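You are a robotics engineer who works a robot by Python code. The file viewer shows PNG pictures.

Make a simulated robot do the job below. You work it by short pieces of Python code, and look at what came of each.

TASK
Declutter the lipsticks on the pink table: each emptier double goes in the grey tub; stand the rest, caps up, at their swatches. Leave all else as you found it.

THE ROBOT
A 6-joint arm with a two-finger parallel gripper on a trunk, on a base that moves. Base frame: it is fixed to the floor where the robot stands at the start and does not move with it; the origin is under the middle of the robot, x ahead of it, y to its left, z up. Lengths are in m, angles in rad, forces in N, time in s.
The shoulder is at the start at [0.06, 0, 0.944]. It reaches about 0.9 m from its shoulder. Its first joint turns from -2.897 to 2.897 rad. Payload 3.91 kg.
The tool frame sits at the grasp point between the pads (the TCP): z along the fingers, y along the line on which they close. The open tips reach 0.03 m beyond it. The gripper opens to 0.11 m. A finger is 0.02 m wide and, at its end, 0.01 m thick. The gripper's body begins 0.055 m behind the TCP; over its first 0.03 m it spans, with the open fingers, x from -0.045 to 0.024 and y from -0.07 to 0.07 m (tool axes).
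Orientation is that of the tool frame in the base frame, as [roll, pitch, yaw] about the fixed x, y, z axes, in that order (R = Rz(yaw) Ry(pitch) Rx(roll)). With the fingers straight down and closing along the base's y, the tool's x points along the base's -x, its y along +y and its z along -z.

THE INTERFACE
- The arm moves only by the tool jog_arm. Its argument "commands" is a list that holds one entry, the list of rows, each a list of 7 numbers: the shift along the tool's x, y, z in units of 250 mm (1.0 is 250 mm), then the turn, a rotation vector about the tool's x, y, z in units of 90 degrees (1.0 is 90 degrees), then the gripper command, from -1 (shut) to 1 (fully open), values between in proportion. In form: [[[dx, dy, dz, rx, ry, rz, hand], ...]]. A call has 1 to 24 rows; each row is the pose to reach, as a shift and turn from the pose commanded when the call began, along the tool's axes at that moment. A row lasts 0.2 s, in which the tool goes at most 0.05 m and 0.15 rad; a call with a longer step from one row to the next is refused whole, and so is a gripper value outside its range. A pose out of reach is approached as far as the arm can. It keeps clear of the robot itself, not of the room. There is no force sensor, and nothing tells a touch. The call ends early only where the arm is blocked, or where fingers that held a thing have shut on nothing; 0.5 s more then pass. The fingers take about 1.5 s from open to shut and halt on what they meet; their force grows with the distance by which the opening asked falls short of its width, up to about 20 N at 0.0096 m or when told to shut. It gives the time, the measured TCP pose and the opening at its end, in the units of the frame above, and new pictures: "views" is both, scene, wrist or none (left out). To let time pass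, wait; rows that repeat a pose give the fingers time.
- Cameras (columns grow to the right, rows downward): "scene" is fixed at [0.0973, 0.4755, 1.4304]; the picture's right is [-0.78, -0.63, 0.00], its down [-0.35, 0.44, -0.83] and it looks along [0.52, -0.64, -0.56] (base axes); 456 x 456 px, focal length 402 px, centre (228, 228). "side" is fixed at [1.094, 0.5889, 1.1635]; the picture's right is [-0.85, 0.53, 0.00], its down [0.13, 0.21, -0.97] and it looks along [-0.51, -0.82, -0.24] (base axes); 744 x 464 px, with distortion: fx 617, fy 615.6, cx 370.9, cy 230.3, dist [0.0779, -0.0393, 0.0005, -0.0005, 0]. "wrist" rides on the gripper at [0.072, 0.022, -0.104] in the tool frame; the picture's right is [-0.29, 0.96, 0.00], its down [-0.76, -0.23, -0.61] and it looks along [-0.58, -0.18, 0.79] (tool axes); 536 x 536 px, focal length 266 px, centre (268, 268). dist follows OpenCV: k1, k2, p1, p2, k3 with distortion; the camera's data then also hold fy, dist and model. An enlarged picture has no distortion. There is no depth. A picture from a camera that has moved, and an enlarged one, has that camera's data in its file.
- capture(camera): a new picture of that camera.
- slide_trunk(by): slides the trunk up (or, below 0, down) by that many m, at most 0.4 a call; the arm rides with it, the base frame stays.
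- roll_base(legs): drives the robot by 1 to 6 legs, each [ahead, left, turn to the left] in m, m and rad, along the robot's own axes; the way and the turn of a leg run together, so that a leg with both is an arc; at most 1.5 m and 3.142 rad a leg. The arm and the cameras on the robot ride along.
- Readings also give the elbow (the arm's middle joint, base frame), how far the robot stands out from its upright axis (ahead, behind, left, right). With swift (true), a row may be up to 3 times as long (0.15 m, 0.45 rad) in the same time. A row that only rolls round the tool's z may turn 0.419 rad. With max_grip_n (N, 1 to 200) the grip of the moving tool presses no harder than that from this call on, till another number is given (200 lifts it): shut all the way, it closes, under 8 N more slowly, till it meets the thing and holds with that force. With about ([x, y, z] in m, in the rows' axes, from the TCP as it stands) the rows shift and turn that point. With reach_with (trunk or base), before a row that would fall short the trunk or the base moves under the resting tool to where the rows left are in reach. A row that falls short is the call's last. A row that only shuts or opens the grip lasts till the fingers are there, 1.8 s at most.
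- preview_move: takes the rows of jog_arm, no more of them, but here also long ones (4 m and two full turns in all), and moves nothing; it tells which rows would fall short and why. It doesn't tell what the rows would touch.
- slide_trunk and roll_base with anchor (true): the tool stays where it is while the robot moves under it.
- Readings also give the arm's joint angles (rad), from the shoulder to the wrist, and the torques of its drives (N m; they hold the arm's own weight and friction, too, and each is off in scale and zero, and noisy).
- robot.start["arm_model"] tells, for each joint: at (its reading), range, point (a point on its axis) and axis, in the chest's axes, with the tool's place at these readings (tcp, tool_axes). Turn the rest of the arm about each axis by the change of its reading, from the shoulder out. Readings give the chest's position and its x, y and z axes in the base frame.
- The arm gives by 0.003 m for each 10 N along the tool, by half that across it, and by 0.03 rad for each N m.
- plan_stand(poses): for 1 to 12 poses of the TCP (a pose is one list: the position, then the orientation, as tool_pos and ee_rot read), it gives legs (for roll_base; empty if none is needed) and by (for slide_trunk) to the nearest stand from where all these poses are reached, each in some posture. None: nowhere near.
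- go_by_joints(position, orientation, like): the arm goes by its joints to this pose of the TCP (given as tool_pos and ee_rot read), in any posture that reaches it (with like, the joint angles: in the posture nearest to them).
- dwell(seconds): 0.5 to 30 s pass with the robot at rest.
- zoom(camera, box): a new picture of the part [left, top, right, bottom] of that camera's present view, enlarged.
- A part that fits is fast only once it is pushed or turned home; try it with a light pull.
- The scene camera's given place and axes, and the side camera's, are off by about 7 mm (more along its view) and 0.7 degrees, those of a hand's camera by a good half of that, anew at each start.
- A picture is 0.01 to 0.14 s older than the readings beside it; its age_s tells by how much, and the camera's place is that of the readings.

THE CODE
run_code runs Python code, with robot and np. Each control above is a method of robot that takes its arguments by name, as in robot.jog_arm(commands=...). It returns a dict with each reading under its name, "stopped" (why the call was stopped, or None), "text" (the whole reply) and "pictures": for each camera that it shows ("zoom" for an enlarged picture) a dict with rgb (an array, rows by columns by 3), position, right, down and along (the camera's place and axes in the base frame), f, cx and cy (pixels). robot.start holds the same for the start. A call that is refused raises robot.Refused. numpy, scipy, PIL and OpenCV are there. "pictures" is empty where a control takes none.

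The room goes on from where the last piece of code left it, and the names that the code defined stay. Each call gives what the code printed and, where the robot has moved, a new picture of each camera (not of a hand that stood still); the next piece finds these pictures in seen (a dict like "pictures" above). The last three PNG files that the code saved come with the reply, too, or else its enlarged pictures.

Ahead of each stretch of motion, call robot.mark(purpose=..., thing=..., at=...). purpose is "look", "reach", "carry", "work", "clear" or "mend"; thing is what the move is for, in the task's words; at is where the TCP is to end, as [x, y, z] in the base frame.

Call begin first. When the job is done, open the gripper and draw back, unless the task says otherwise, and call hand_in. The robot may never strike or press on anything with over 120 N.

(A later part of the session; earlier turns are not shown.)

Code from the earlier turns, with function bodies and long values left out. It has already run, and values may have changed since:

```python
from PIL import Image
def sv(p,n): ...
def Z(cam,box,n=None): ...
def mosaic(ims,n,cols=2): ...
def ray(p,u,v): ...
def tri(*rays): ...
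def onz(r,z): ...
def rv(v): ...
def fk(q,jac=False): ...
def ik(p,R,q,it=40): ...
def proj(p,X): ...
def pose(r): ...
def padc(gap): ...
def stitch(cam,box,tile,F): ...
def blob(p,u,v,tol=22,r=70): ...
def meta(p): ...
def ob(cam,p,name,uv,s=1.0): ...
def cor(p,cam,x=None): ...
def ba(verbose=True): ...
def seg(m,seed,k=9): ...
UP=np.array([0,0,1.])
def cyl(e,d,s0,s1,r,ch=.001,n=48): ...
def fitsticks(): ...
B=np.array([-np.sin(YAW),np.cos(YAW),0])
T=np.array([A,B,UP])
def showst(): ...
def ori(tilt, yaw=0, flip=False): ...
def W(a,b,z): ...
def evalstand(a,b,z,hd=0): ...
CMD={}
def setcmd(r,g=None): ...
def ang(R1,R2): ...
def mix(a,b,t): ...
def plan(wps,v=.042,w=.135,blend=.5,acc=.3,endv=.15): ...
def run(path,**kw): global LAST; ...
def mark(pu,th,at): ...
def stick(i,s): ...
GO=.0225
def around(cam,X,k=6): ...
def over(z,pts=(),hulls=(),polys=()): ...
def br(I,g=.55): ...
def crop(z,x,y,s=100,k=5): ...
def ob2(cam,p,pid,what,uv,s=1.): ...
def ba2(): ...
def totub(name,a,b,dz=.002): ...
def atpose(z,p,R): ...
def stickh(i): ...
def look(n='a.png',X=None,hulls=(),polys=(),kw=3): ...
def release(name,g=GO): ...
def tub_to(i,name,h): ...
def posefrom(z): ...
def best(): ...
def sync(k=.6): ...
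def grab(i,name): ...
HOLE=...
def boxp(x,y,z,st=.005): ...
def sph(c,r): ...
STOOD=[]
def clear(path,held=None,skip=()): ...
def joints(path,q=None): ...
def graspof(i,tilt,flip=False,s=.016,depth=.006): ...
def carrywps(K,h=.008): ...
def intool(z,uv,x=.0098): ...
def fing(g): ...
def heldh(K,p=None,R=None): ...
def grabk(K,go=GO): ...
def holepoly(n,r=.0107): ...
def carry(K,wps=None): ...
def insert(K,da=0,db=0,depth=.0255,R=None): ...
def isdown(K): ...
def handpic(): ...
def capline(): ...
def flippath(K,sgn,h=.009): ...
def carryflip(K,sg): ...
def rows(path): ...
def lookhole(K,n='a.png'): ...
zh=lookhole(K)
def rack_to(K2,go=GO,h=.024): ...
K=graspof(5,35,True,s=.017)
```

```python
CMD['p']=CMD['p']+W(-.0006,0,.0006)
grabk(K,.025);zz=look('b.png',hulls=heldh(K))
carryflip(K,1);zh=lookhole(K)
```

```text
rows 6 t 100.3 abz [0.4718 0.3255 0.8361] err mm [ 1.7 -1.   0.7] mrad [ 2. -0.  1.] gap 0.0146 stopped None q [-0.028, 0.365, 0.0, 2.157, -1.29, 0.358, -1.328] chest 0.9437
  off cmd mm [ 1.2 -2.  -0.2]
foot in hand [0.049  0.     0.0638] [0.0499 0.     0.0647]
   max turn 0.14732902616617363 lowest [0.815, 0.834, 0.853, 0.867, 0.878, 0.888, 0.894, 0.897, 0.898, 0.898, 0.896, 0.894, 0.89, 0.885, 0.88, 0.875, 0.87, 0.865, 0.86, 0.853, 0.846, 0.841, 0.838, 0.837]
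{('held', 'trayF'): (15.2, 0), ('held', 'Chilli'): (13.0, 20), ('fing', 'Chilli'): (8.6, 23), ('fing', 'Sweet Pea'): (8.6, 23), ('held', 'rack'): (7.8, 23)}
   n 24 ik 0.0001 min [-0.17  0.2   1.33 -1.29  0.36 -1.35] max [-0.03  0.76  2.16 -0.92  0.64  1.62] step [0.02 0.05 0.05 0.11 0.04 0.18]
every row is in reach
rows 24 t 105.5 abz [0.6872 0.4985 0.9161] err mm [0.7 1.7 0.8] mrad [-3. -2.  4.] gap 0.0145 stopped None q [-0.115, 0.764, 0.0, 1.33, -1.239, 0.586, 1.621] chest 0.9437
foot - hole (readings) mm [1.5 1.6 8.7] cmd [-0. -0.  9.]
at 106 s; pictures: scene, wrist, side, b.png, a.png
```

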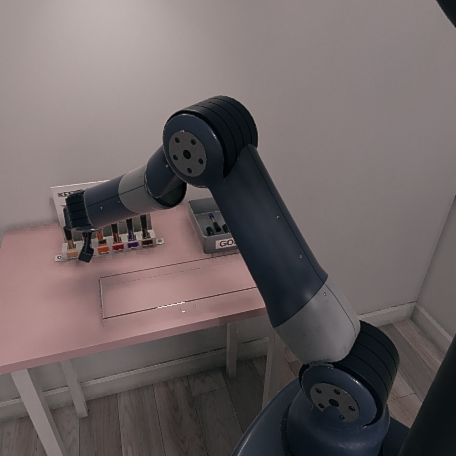

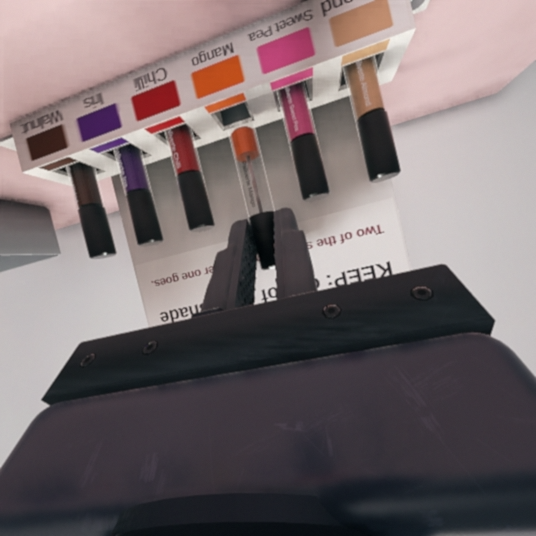

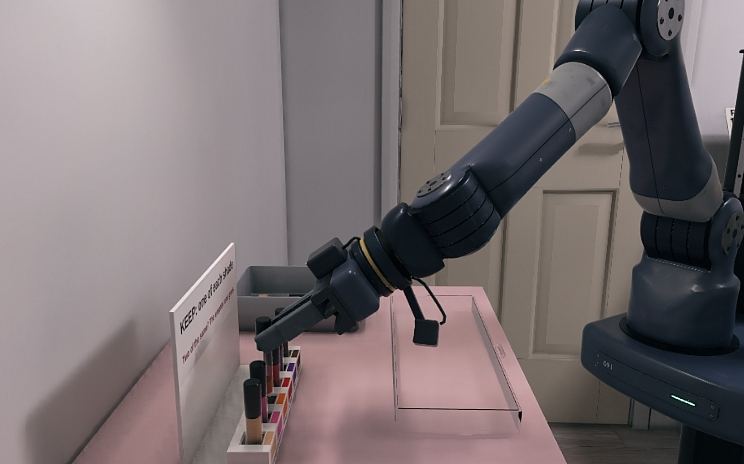

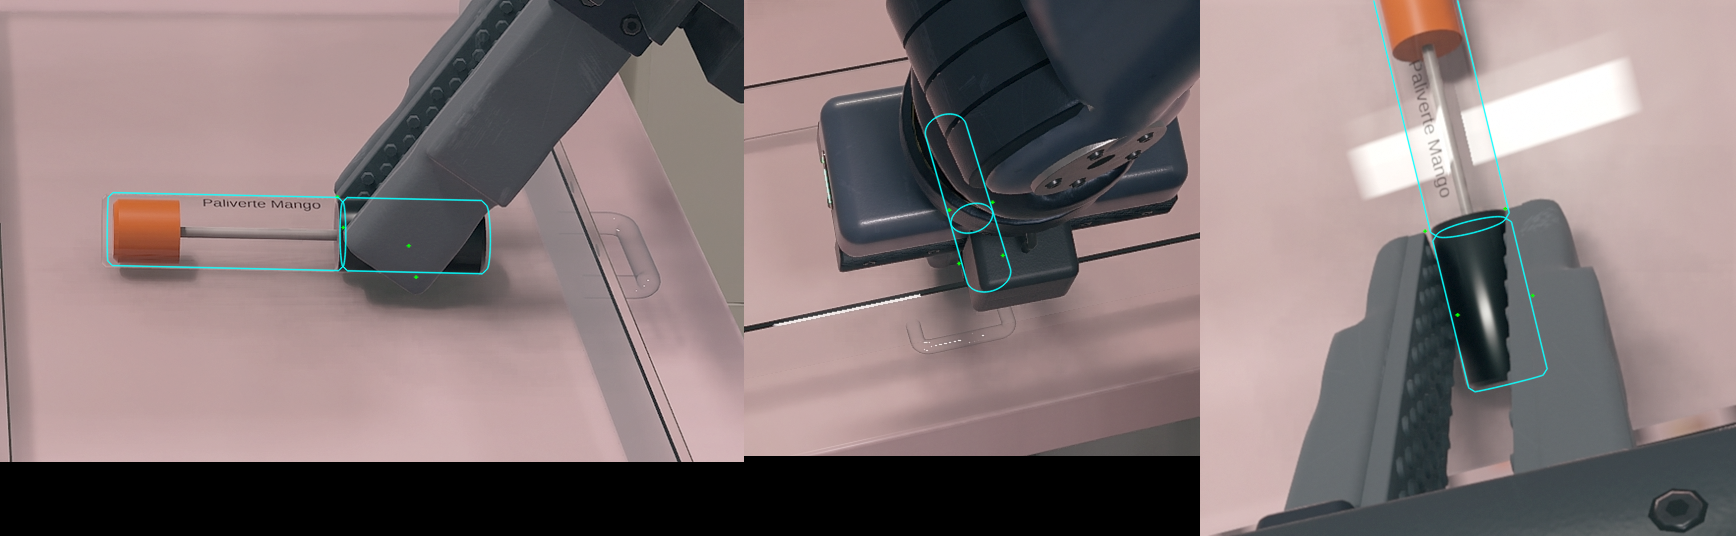

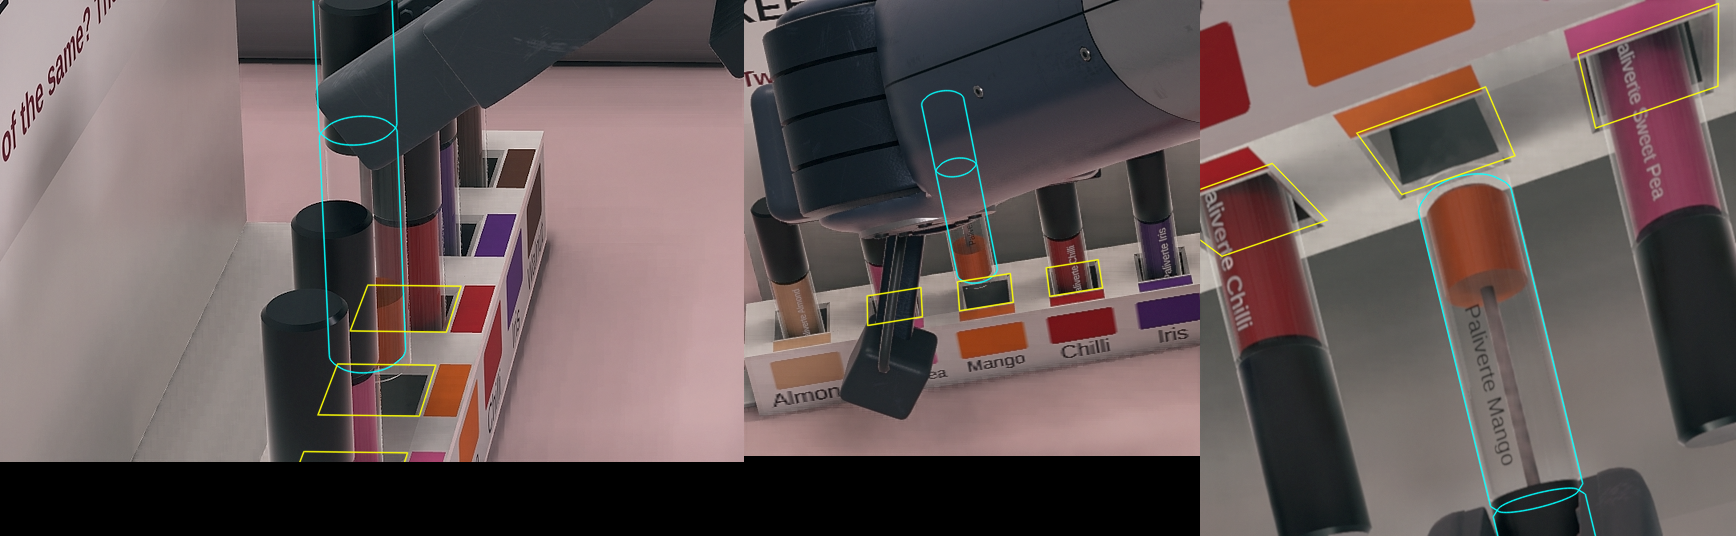

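```python
insert(K,-.0003,-.0016,.0238);zh=lookhole(K)
```

```text
rows 6 t 107.0 abz [0.6881 0.4973 0.8823] err mm [ 1.9  2.1 -0.2] mrad [-3. -0.  7.] gap 0.0145 stopped None q [-0.113, 0.815, 0.0, 1.354, -1.351, 0.564, 1.751] chest 0.9437
foot - hole (readings) mm [  0.9   0.4 -24. ] cmd [ -0.3  -1.6 -23.8]
at 107 s; pictures: scene, wrist, side, a.png
```

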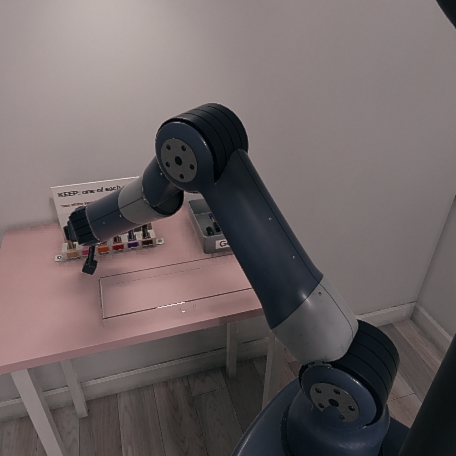

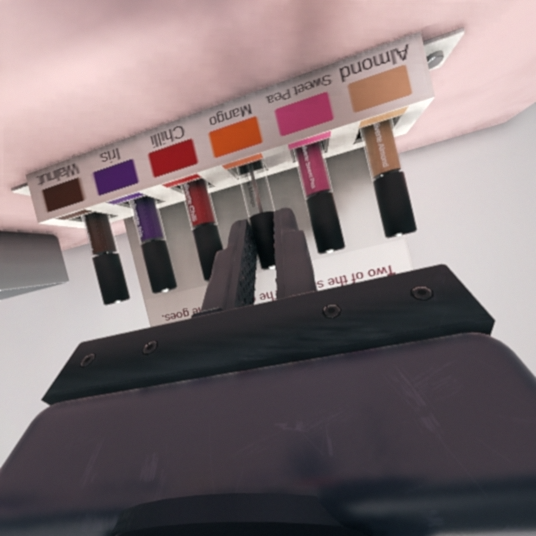

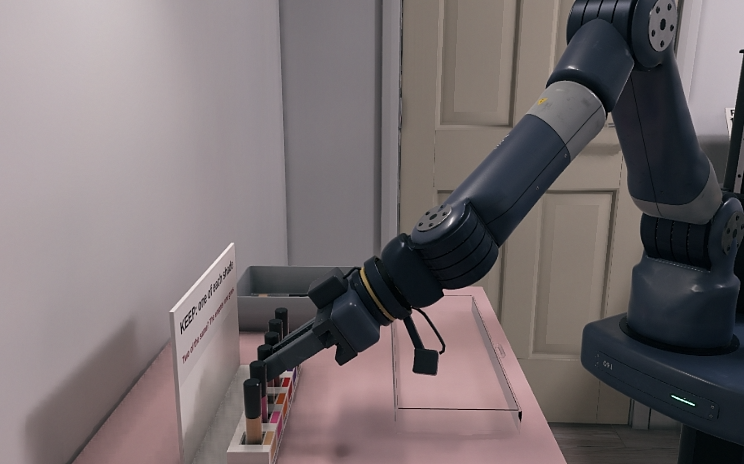

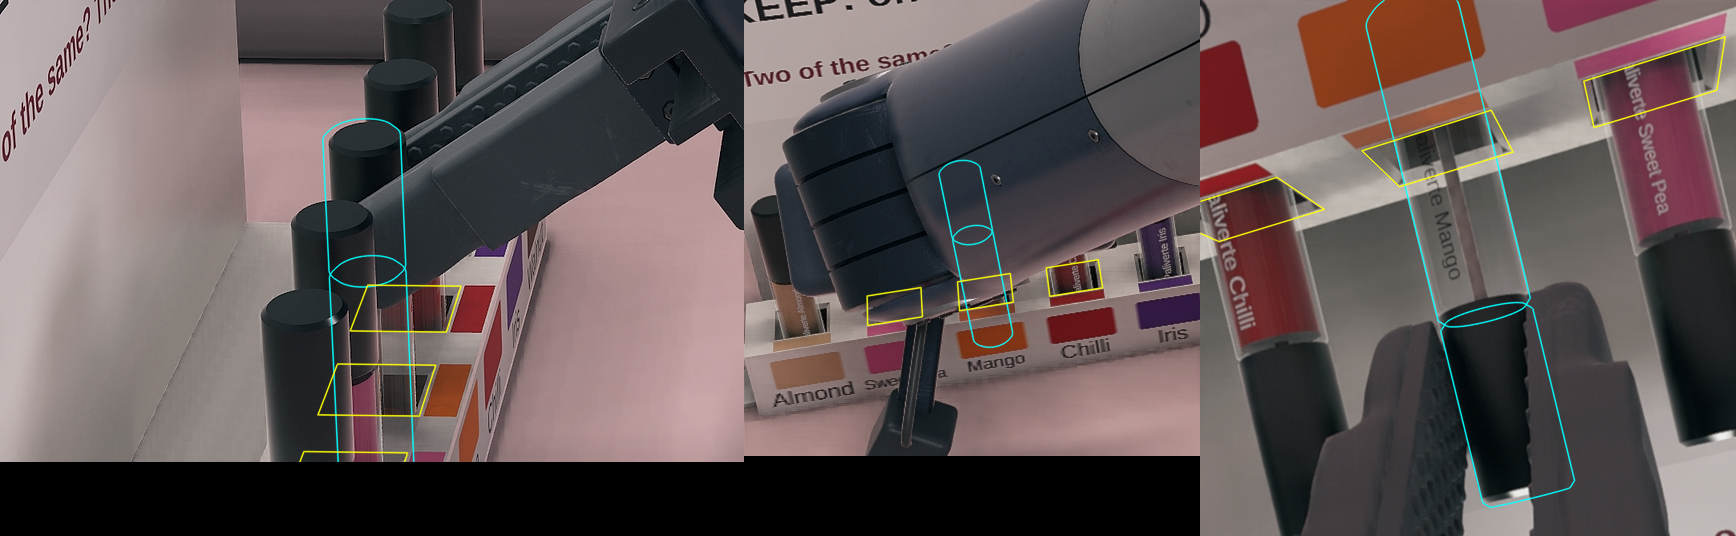

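```python
release('Mango lipstick',.024);STOOD.append('Mango')
p,R=CMD['p'],CMD['R'];e=W(.54,.46,1.02)
pa=plan([(p-R[:,2]*.085+UP*.012,R,.024,(.35,.4)),(e,R,.11)],v=.035)
print(clear(pa));joints(pa);t=robot.preview_move(commands=[rows(pa)])['text'];print(t);assert 'every row is in reach' in t
mark('clear','Mango lipstick',e);run(pa)
SC1=stitch('scene',[40,165,330,335],(76,76),2412);sv(SC1,'a.png')
Z('side',[170,280,400,464],'b.png');
```

```text
rows 1 t 107.6 abz [0.6882 0.4974 0.882 ] err mm [ 2.   2.2 -0.5] mrad [-5. -0. -4.] gap 0.0236 stopped None q [-0.117, 0.819, 0.0, 1.349, -1.342, 0.574, 1.749] chest 0.9437
{('fing', 'Chilli'): (3.0, 0), ('fing', 'Sweet Pea'): (6.2, 0), ('fing', 'Mango'): (1.4, 0)}
   n 9 ik 0.0001 min [-0.29  0.3   1.35 -1.34  0.57  1.56] max [-0.12  0.82  1.68 -1.11  0.77  1.76] step [0.03 0.09 0.06 0.04 0.03 0.04]
every row is in reach
rows 9 t 110.0 abz [0.5413 0.462  1.0199] err mm [ 1.3  2.  -0.1] mrad [-0.  1. -1.] gap 0.11 stopped None q [-0.291, 0.302, 0.0, 1.679, -1.107, 0.777, 1.557] chest 0.9437
at 110 s; pictures: scene, wrist, side, a.png, b.png
```

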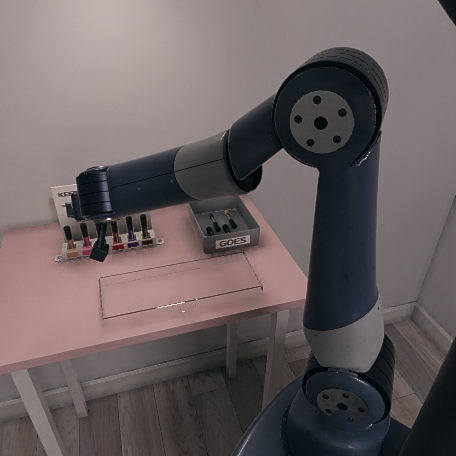

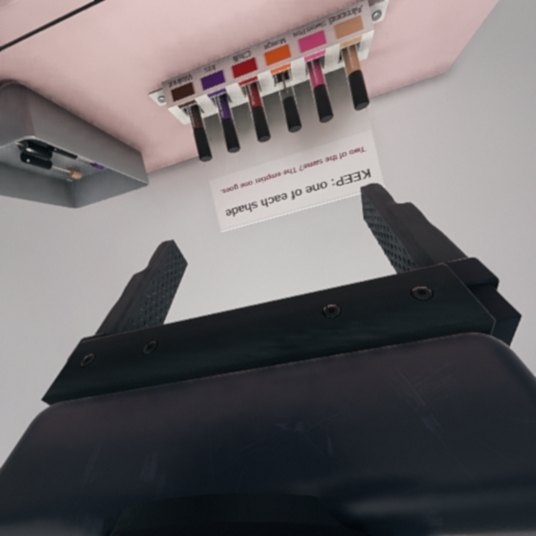

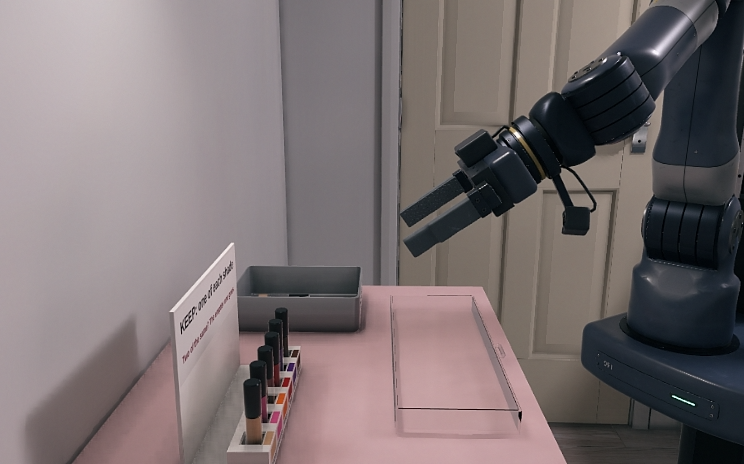

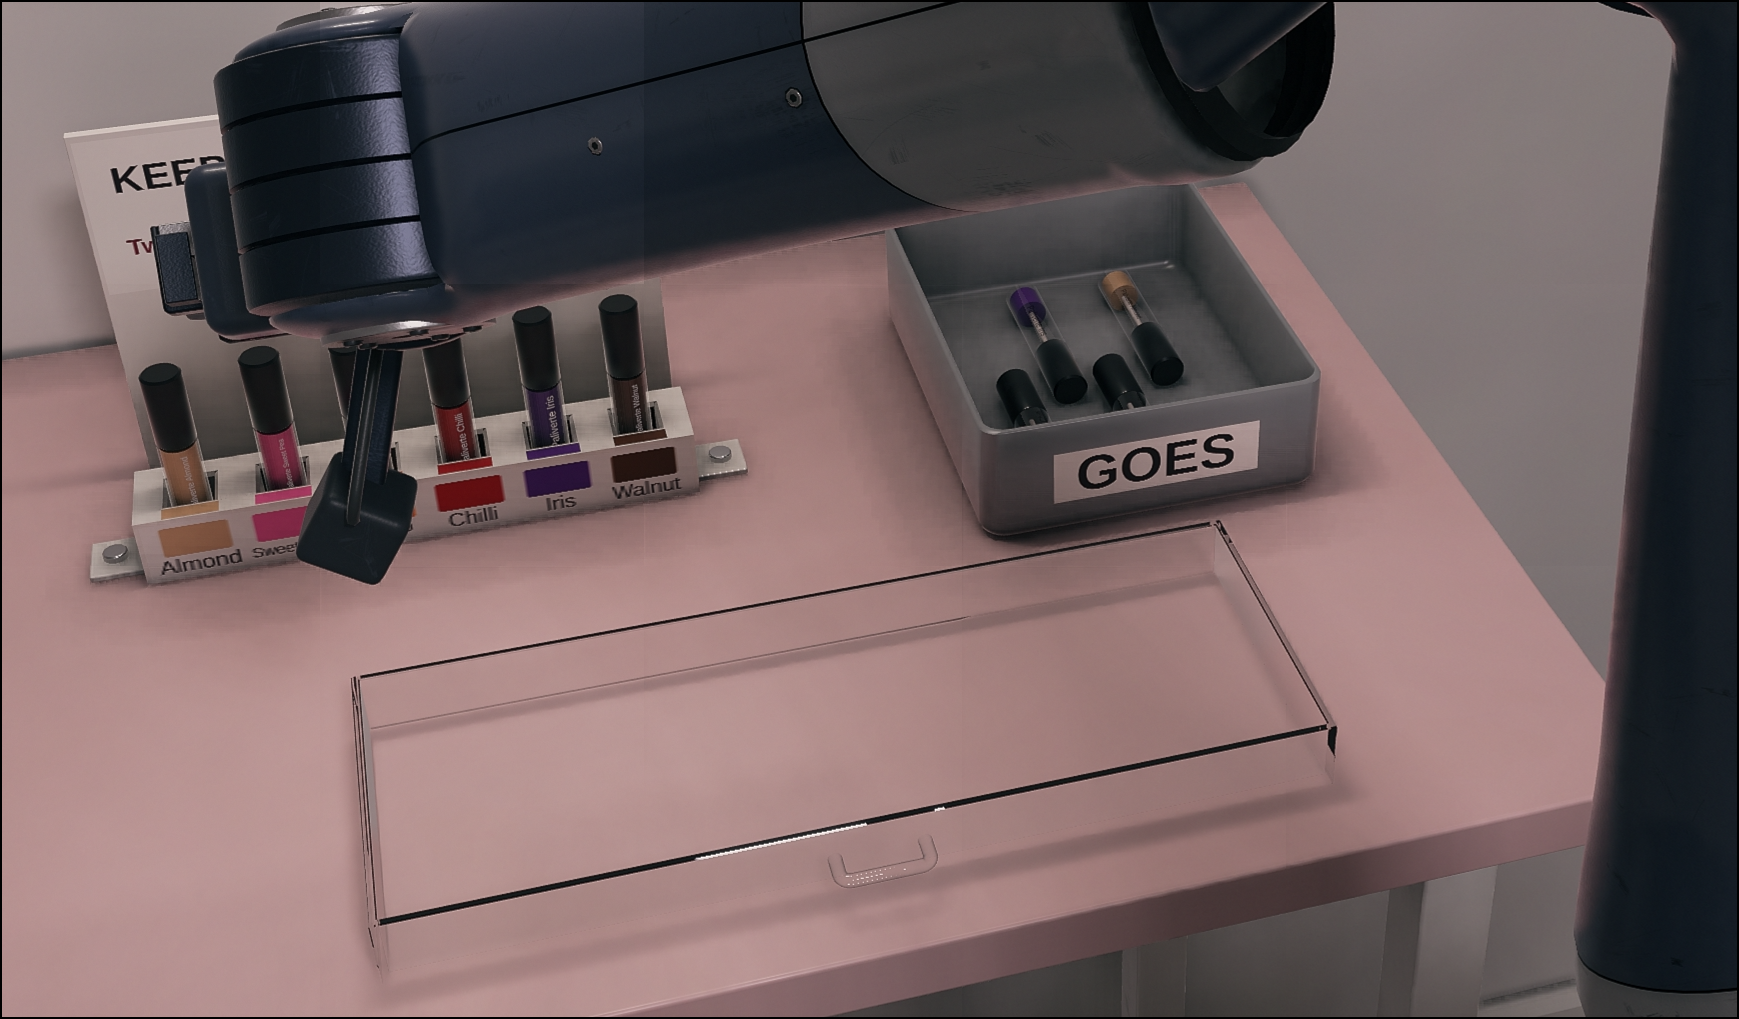

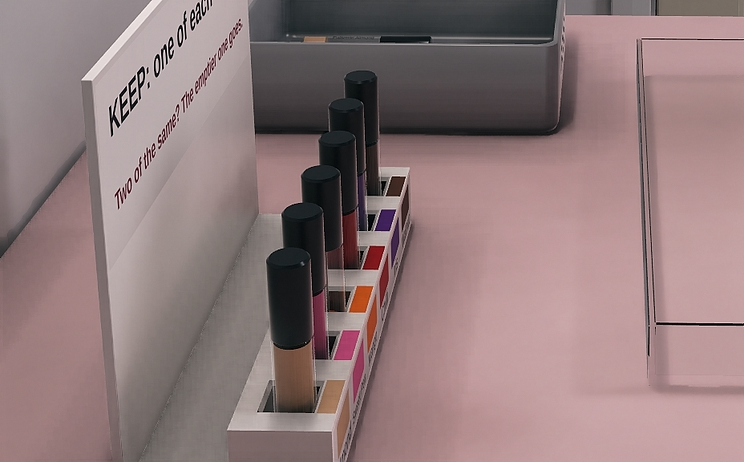

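Request:
hand_in()

```text
Handed in.
```

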